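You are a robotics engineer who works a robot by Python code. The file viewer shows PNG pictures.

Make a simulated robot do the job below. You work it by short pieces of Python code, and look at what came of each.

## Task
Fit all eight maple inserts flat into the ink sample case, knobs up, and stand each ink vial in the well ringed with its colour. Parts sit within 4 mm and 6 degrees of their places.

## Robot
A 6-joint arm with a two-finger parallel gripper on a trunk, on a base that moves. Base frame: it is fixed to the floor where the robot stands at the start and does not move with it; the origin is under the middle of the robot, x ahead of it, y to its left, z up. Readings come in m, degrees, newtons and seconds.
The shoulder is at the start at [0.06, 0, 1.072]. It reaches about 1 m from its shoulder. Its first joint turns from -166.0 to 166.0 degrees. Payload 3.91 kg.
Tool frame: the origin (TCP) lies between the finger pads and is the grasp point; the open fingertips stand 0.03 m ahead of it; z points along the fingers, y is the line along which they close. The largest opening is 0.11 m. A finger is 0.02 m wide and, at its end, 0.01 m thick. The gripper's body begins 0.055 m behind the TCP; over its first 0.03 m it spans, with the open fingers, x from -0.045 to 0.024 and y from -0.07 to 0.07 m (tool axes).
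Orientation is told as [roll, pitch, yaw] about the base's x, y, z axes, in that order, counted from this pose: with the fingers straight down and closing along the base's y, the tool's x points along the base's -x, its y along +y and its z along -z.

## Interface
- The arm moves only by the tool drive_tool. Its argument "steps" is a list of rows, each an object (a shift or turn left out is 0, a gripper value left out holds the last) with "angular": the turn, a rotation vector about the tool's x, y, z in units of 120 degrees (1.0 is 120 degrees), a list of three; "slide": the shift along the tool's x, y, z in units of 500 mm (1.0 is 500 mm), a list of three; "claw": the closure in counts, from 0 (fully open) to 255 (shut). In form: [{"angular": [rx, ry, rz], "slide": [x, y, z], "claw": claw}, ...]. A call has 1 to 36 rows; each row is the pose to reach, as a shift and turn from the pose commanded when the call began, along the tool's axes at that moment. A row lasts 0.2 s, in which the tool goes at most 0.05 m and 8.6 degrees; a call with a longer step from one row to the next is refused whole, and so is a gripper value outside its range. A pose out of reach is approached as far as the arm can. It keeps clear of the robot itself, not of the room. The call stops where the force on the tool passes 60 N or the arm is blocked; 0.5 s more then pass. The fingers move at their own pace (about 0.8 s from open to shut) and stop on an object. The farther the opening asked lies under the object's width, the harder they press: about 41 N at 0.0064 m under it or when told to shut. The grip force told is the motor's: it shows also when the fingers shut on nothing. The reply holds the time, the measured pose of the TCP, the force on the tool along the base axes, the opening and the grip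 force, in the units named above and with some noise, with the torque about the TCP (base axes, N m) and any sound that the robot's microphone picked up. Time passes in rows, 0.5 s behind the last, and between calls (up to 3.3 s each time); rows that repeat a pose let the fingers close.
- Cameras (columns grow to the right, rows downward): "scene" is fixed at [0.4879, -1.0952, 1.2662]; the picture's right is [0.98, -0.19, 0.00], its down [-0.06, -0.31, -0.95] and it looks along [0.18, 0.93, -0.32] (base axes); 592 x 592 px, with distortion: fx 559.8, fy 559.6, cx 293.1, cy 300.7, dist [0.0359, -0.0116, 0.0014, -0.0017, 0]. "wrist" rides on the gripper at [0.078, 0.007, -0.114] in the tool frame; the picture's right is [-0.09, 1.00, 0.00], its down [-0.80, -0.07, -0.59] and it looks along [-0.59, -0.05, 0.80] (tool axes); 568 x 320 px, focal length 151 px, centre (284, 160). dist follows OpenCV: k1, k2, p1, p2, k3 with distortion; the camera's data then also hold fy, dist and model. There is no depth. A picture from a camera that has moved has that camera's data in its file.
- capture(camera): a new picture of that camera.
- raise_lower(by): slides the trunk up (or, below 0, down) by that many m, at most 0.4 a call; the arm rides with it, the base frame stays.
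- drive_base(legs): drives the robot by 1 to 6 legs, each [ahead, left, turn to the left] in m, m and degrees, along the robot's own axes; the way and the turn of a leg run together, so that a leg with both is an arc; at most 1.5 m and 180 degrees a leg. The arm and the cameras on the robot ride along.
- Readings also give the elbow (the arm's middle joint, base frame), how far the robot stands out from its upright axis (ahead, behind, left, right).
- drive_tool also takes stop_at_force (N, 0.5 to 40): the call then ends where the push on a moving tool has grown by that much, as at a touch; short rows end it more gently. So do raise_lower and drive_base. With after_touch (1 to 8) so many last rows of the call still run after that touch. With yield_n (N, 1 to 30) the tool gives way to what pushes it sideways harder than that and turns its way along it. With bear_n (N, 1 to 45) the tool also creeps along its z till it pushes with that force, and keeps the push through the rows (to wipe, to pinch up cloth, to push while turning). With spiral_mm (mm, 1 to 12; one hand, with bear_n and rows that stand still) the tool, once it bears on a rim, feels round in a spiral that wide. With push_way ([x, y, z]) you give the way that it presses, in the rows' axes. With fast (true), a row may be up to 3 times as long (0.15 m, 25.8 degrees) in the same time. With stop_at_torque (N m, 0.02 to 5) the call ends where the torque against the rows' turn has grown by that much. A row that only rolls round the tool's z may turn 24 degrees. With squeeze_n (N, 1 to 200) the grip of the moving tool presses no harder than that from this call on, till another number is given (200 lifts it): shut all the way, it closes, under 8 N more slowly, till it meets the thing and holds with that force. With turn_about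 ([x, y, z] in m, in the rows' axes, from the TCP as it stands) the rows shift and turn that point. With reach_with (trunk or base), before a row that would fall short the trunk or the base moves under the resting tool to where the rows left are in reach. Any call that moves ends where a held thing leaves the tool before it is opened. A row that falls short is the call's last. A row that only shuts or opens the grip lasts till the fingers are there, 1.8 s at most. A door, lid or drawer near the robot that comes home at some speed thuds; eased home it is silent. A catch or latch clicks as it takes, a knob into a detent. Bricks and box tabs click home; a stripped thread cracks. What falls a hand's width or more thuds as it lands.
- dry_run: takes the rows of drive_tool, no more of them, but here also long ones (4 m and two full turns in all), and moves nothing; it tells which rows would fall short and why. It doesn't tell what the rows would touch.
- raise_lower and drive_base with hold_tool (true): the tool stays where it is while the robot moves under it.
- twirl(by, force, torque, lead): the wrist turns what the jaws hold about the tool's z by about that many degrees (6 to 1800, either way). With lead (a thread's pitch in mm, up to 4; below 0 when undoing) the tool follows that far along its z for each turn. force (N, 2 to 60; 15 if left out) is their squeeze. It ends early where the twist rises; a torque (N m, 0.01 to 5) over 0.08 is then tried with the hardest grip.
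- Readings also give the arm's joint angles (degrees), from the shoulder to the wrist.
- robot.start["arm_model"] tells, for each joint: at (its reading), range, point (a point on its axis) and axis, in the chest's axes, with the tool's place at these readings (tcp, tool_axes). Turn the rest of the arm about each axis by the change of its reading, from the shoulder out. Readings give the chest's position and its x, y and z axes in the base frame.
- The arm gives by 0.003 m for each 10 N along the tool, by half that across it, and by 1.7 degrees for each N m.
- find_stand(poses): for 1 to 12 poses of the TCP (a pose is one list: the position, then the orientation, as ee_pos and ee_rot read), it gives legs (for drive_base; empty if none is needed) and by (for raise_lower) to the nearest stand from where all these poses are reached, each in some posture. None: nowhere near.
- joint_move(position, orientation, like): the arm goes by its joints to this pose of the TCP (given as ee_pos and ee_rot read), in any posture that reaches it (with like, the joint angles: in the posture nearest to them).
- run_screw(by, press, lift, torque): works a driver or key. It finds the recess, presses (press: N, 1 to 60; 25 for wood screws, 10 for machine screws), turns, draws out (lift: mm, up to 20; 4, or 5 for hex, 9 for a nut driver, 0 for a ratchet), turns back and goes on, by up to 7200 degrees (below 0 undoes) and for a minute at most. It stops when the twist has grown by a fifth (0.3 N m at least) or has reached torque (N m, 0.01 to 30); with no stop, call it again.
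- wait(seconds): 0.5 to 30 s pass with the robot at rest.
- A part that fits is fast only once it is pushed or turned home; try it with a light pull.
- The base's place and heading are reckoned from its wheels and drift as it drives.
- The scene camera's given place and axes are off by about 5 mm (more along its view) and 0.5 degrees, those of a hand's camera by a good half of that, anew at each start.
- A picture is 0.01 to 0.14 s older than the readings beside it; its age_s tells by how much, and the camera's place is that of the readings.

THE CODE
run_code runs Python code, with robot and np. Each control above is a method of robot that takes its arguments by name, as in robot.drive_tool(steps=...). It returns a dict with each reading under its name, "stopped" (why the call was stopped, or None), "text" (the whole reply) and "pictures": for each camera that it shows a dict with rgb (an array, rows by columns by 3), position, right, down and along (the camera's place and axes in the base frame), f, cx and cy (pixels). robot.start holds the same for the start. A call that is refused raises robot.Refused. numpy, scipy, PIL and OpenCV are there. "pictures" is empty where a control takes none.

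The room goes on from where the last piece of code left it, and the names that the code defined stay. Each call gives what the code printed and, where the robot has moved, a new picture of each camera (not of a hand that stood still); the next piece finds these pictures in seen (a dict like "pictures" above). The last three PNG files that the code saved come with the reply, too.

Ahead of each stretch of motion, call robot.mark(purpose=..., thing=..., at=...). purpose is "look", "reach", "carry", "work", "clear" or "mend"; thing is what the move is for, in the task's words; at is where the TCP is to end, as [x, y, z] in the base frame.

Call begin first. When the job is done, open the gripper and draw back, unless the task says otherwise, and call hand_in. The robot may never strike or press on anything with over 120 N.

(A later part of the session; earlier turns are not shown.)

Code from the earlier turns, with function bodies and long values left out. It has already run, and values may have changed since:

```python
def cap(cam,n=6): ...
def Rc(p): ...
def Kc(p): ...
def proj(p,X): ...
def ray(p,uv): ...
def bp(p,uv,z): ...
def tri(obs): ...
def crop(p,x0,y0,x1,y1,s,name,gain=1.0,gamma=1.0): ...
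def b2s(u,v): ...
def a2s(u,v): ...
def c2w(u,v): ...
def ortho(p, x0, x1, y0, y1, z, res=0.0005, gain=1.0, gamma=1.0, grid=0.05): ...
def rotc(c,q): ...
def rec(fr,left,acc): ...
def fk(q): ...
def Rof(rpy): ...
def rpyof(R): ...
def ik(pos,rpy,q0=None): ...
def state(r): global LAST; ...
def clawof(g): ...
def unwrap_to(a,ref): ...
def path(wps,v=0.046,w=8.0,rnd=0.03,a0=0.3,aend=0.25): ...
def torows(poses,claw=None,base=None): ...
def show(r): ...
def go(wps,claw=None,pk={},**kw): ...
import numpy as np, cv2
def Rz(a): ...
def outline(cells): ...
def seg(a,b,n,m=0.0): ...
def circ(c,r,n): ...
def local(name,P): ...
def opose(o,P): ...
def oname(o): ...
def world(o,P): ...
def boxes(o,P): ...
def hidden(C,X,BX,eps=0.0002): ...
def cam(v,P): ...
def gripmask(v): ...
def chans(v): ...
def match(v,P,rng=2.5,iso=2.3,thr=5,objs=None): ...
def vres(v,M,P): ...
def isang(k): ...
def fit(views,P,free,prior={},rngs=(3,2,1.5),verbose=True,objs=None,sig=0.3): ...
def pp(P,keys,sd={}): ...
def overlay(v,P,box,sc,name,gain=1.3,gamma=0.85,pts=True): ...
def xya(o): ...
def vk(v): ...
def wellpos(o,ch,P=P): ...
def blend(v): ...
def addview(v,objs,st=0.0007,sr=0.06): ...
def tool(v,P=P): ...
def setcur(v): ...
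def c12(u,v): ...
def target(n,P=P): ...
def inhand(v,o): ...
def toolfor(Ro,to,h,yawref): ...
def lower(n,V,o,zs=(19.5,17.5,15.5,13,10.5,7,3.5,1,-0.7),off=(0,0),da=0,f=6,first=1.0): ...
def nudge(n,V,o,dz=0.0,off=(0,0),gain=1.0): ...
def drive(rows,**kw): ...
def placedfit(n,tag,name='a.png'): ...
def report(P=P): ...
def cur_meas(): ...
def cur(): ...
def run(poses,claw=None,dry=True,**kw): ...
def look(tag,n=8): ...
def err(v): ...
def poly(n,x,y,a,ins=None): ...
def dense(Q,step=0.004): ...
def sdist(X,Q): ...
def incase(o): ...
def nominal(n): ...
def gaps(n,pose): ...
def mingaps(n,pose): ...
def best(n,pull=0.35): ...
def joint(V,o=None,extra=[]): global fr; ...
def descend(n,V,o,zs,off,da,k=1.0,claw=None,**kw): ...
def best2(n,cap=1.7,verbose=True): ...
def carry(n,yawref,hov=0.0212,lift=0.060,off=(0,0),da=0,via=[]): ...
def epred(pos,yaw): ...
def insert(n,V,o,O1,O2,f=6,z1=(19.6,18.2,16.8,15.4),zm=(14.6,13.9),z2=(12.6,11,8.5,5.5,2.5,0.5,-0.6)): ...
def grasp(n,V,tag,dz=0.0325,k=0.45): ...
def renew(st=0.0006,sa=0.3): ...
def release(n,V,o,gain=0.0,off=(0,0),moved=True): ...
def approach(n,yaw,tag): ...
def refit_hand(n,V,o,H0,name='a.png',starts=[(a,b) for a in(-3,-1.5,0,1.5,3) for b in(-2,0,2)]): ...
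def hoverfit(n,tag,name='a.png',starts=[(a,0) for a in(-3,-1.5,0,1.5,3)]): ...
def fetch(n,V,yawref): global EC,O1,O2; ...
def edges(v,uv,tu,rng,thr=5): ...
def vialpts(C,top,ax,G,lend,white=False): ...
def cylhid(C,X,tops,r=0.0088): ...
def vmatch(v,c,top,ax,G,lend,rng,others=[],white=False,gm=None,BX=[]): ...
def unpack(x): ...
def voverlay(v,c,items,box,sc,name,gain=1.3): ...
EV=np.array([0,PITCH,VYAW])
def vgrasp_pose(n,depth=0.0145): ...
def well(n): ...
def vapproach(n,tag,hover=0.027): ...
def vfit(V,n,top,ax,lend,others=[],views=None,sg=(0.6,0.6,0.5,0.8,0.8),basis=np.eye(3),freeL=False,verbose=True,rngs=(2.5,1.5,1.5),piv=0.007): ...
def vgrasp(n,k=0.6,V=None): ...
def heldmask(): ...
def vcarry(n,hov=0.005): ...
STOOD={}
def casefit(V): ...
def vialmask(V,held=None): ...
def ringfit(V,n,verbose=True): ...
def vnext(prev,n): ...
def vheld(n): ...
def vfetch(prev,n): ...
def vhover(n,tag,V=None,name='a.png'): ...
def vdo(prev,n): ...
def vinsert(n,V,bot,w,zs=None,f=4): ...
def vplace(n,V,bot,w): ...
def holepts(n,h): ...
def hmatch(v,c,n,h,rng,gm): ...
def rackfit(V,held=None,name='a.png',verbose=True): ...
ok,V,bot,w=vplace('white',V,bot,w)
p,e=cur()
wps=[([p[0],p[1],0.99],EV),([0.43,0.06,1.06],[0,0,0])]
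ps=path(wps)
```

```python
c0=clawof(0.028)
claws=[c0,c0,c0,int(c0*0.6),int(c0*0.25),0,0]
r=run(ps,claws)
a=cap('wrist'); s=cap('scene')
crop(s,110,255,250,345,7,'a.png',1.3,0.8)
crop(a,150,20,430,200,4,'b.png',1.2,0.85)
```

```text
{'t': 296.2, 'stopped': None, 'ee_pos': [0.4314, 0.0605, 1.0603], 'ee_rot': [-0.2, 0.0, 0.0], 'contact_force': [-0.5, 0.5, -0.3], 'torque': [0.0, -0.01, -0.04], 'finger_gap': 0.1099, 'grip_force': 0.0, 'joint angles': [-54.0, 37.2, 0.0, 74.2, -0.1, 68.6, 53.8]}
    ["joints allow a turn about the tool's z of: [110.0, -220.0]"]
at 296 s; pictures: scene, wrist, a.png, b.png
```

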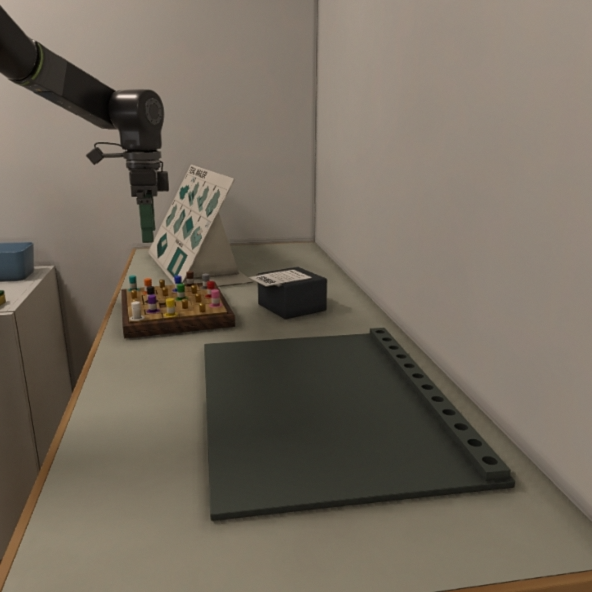

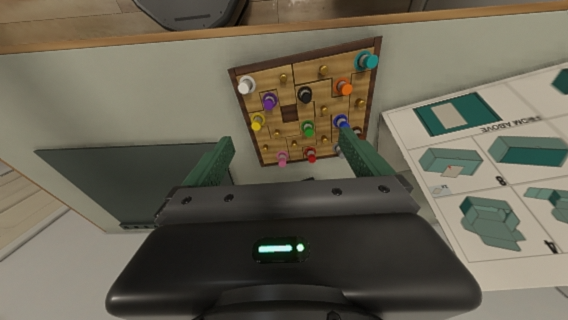

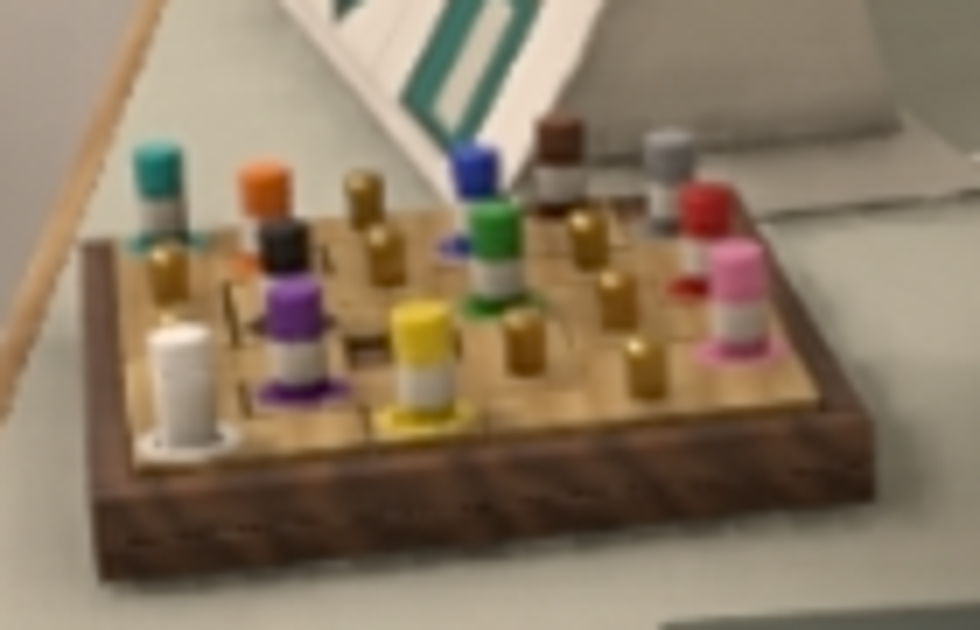

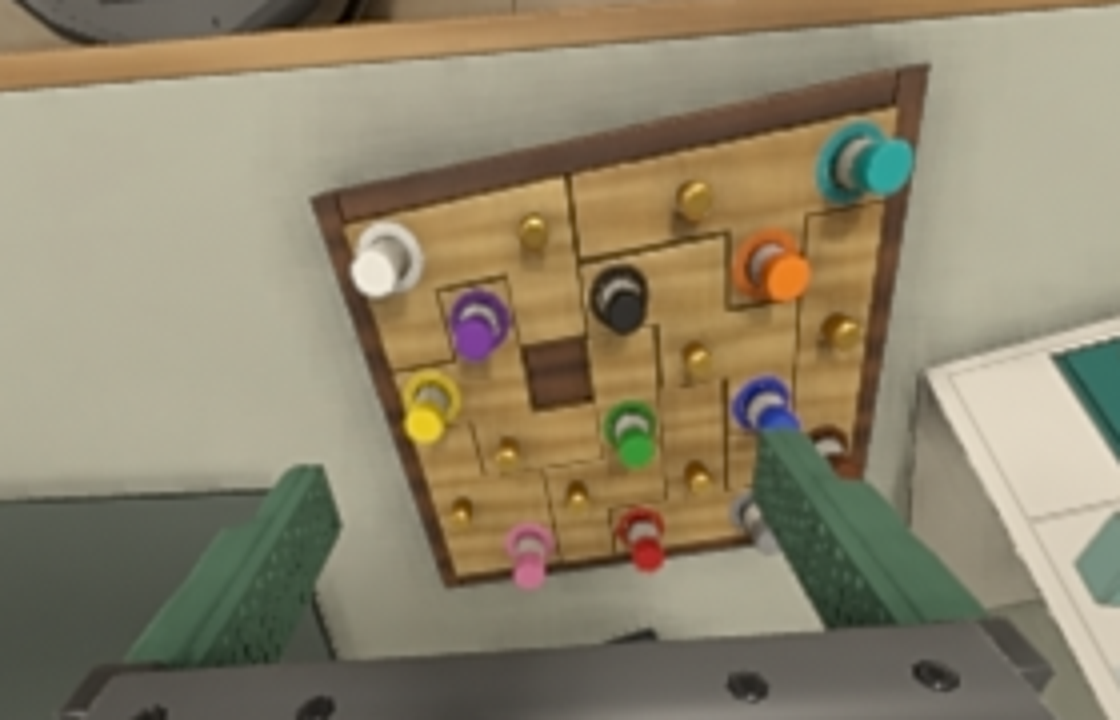

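```python
import inspect
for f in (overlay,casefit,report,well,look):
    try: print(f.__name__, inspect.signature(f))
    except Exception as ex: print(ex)
print(STOOD)
V=look('final')
try:
    print(casefit(V))
    report()
except Exception as ex:
    import traceback; traceback.print_exc()
print(type(V), V.keys() if hasattr(V,'keys') else '')
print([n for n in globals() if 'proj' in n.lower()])
```

```text
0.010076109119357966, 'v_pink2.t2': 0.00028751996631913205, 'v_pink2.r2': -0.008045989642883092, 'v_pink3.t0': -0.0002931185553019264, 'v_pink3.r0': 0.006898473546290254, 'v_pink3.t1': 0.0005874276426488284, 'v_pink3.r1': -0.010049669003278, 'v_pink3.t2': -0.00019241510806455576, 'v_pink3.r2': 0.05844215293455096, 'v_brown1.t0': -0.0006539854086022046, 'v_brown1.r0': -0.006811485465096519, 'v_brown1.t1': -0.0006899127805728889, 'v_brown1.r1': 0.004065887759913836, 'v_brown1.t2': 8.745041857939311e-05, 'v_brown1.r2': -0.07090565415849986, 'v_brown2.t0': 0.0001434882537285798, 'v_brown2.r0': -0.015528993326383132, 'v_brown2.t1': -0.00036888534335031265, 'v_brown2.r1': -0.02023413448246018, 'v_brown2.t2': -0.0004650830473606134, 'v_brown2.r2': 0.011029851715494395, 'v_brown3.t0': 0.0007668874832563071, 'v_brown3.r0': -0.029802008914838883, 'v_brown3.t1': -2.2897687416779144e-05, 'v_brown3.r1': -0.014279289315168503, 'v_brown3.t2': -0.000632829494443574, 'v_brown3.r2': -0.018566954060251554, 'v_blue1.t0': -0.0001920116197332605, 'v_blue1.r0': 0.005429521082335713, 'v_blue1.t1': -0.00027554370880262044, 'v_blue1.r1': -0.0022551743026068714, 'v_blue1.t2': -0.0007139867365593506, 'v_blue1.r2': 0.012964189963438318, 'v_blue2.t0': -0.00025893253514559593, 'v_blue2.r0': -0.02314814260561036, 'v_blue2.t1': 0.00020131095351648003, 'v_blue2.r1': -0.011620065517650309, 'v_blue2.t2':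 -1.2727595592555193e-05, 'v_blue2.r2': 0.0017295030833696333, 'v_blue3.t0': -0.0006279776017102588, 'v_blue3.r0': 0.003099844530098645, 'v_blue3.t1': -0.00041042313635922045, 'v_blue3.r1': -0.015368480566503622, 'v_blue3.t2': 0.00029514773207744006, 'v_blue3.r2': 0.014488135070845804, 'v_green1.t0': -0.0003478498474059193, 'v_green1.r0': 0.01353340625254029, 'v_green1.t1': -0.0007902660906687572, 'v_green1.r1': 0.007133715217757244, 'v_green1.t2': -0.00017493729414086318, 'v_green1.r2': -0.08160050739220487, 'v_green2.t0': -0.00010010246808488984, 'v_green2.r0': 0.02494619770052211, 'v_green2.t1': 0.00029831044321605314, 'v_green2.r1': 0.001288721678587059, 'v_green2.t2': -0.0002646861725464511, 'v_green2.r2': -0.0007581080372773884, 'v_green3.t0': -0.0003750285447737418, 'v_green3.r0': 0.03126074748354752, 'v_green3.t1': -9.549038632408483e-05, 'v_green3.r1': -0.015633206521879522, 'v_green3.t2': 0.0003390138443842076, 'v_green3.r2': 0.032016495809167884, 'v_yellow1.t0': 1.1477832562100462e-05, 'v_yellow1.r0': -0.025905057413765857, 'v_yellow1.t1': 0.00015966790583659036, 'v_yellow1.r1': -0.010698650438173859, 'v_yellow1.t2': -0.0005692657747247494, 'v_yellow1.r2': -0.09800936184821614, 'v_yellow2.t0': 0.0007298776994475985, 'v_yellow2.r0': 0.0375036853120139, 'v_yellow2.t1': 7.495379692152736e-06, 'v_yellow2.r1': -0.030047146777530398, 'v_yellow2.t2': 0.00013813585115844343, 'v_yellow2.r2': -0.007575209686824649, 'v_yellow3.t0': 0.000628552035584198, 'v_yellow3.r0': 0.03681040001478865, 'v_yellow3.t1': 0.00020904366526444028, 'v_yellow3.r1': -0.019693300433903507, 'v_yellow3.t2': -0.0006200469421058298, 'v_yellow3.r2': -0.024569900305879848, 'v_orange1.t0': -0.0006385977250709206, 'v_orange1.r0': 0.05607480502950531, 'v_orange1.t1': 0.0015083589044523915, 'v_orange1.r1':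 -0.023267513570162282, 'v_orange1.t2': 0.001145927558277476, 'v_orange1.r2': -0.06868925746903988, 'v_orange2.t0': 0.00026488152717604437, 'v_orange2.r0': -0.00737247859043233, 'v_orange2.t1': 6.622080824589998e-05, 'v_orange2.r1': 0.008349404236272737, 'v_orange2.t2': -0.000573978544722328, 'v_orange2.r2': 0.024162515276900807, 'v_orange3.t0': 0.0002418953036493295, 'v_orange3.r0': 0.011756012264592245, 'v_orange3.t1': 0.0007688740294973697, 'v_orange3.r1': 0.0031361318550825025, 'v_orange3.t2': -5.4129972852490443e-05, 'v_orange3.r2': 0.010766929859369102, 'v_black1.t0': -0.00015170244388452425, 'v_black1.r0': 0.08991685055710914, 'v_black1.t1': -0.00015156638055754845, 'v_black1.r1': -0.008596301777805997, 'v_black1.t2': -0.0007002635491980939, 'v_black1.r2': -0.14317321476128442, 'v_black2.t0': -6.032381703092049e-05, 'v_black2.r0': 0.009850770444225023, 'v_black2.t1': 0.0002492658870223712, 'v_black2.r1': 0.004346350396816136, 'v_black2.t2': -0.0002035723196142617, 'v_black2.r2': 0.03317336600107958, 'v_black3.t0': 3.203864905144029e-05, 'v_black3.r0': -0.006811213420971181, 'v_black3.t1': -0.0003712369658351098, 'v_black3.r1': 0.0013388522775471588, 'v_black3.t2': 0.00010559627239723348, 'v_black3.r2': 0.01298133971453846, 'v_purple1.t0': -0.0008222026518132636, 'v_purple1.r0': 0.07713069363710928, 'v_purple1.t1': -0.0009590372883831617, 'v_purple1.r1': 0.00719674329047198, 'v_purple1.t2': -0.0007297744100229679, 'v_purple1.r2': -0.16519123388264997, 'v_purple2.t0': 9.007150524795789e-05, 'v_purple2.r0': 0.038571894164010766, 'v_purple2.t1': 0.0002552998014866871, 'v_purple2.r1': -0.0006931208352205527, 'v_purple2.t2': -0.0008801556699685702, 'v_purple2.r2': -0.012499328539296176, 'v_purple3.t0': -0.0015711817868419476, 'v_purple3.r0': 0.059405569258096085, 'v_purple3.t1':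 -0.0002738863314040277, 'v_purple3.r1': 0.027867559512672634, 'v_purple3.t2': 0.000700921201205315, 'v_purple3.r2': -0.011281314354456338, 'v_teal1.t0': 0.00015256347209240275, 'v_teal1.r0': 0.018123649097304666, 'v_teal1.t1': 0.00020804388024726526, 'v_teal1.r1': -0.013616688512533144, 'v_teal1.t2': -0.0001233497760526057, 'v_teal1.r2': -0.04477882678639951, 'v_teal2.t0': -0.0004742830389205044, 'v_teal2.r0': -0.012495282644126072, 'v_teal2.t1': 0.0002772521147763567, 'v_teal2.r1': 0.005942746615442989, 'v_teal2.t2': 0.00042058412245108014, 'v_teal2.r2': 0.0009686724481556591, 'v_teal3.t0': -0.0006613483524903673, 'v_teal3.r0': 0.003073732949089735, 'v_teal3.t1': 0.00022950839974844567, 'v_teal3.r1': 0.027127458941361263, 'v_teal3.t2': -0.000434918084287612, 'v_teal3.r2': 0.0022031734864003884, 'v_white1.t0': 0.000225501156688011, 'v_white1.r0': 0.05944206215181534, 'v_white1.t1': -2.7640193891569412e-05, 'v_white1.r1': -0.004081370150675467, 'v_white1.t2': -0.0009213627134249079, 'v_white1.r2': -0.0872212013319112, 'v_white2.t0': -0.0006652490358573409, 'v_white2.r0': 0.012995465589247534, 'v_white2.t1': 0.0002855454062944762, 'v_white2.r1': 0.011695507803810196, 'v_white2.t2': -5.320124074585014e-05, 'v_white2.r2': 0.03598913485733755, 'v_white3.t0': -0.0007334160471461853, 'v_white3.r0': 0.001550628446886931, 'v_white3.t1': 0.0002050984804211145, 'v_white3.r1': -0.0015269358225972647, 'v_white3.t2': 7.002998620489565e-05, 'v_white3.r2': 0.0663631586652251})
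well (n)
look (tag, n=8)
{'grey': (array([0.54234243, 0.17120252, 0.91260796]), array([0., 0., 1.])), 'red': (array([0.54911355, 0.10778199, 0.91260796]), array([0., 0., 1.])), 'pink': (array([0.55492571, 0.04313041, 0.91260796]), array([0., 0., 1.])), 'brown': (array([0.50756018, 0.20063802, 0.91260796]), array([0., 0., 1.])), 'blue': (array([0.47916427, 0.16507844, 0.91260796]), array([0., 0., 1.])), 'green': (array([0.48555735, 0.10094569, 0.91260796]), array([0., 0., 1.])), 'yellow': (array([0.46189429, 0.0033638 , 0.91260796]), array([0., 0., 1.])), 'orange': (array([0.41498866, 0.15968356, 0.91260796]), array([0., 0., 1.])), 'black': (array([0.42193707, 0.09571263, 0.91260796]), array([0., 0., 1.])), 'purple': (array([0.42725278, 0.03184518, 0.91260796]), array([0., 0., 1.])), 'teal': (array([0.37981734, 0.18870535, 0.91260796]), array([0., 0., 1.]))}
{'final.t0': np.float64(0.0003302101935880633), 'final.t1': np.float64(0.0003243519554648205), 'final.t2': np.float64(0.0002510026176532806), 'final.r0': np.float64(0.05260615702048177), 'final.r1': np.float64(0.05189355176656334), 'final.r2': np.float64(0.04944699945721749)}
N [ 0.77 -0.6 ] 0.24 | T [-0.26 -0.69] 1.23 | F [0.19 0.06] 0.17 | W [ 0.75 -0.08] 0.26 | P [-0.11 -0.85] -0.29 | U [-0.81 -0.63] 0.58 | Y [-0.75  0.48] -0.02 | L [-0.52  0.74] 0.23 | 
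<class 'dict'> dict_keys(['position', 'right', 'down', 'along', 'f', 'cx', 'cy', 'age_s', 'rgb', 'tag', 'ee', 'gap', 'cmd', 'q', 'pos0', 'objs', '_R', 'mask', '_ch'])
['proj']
at 296 s; pictures: none, as the robot has not moved
```

```python
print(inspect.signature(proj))
from PIL import Image, ImageDraw
names=list(STOOD.keys())+['white']
def drawtops(Vv,box,sc,fn):
    im=Image.fromarray(np.clip(255*(Vv['rgb']/255.*1.25)**0.85,0,255).astype(np.uint8)).crop(box).resize(((box[2]-box[0])*sc,(box[3]-box[1])*sc),Image.BICUBIC)
    d=ImageDraw.Draw(im)
    for n in names:
        c=np.array(well(n),float); c=np.array([c[0],c[1],0.9126])
        t=np.linspace(0,2*np.pi,24,endpoint=False)
        pts=c+0.0078*np.stack([np.cos(t),np.sin(t),0*t],1)
        uv=proj(Vv,pts)
        for u,v in np.asarray(uv)[:,:2]:
            x=(u+0.5-box[0])*sc; y=(v+0.5-box[1])*sc
            d.ellipse([x-1,y-1,x+1,y+1],fill=(0,255,255))
    im.save(fn)
try:
    drawtops(V,(220,30,390,175),6,'b.png')
    S=cap('scene',8)
    drawtops(S,(110,260,250,345),7,'a.png')
except Exception as ex:
    import traceback; traceback.print_exc()
```

```text
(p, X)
at 296 s; pictures: b.png, a.png
```

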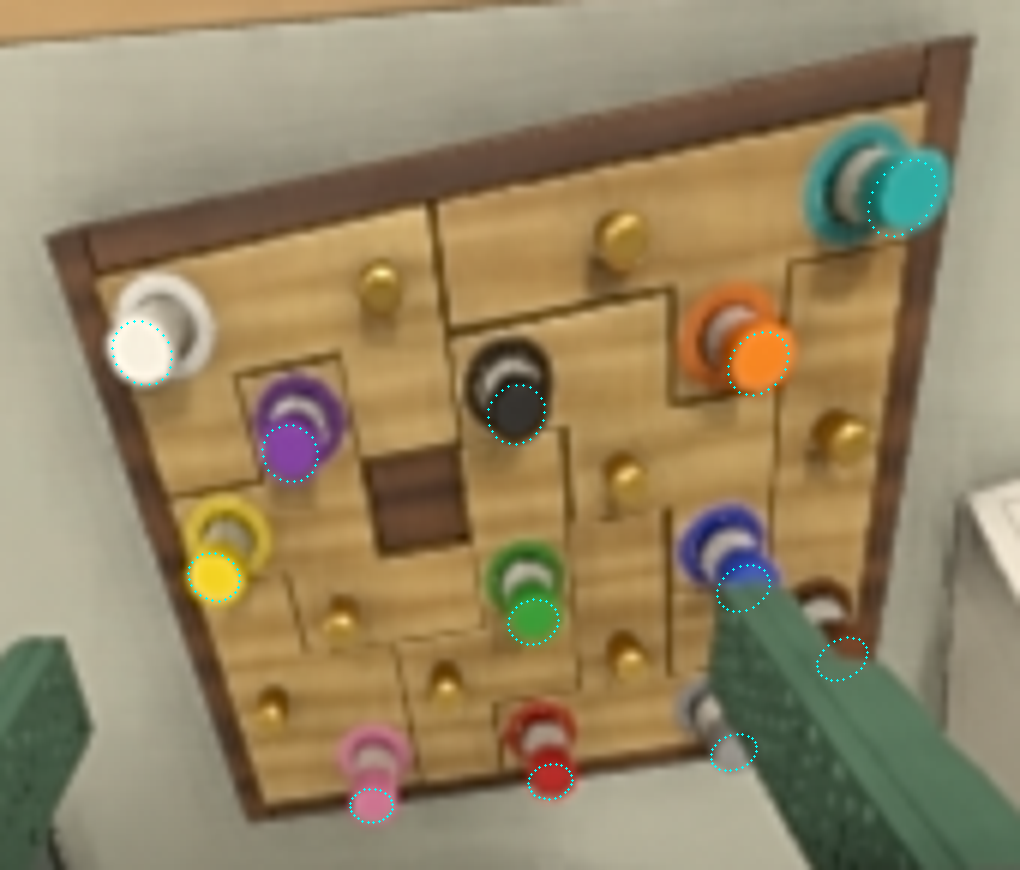

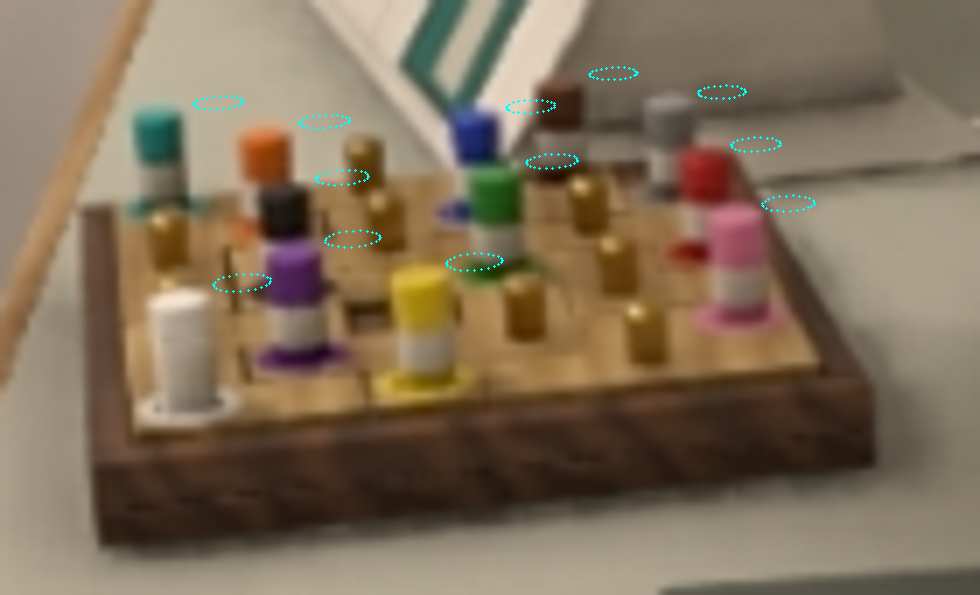

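Request:
hand_in()

```text
Handed in.
```

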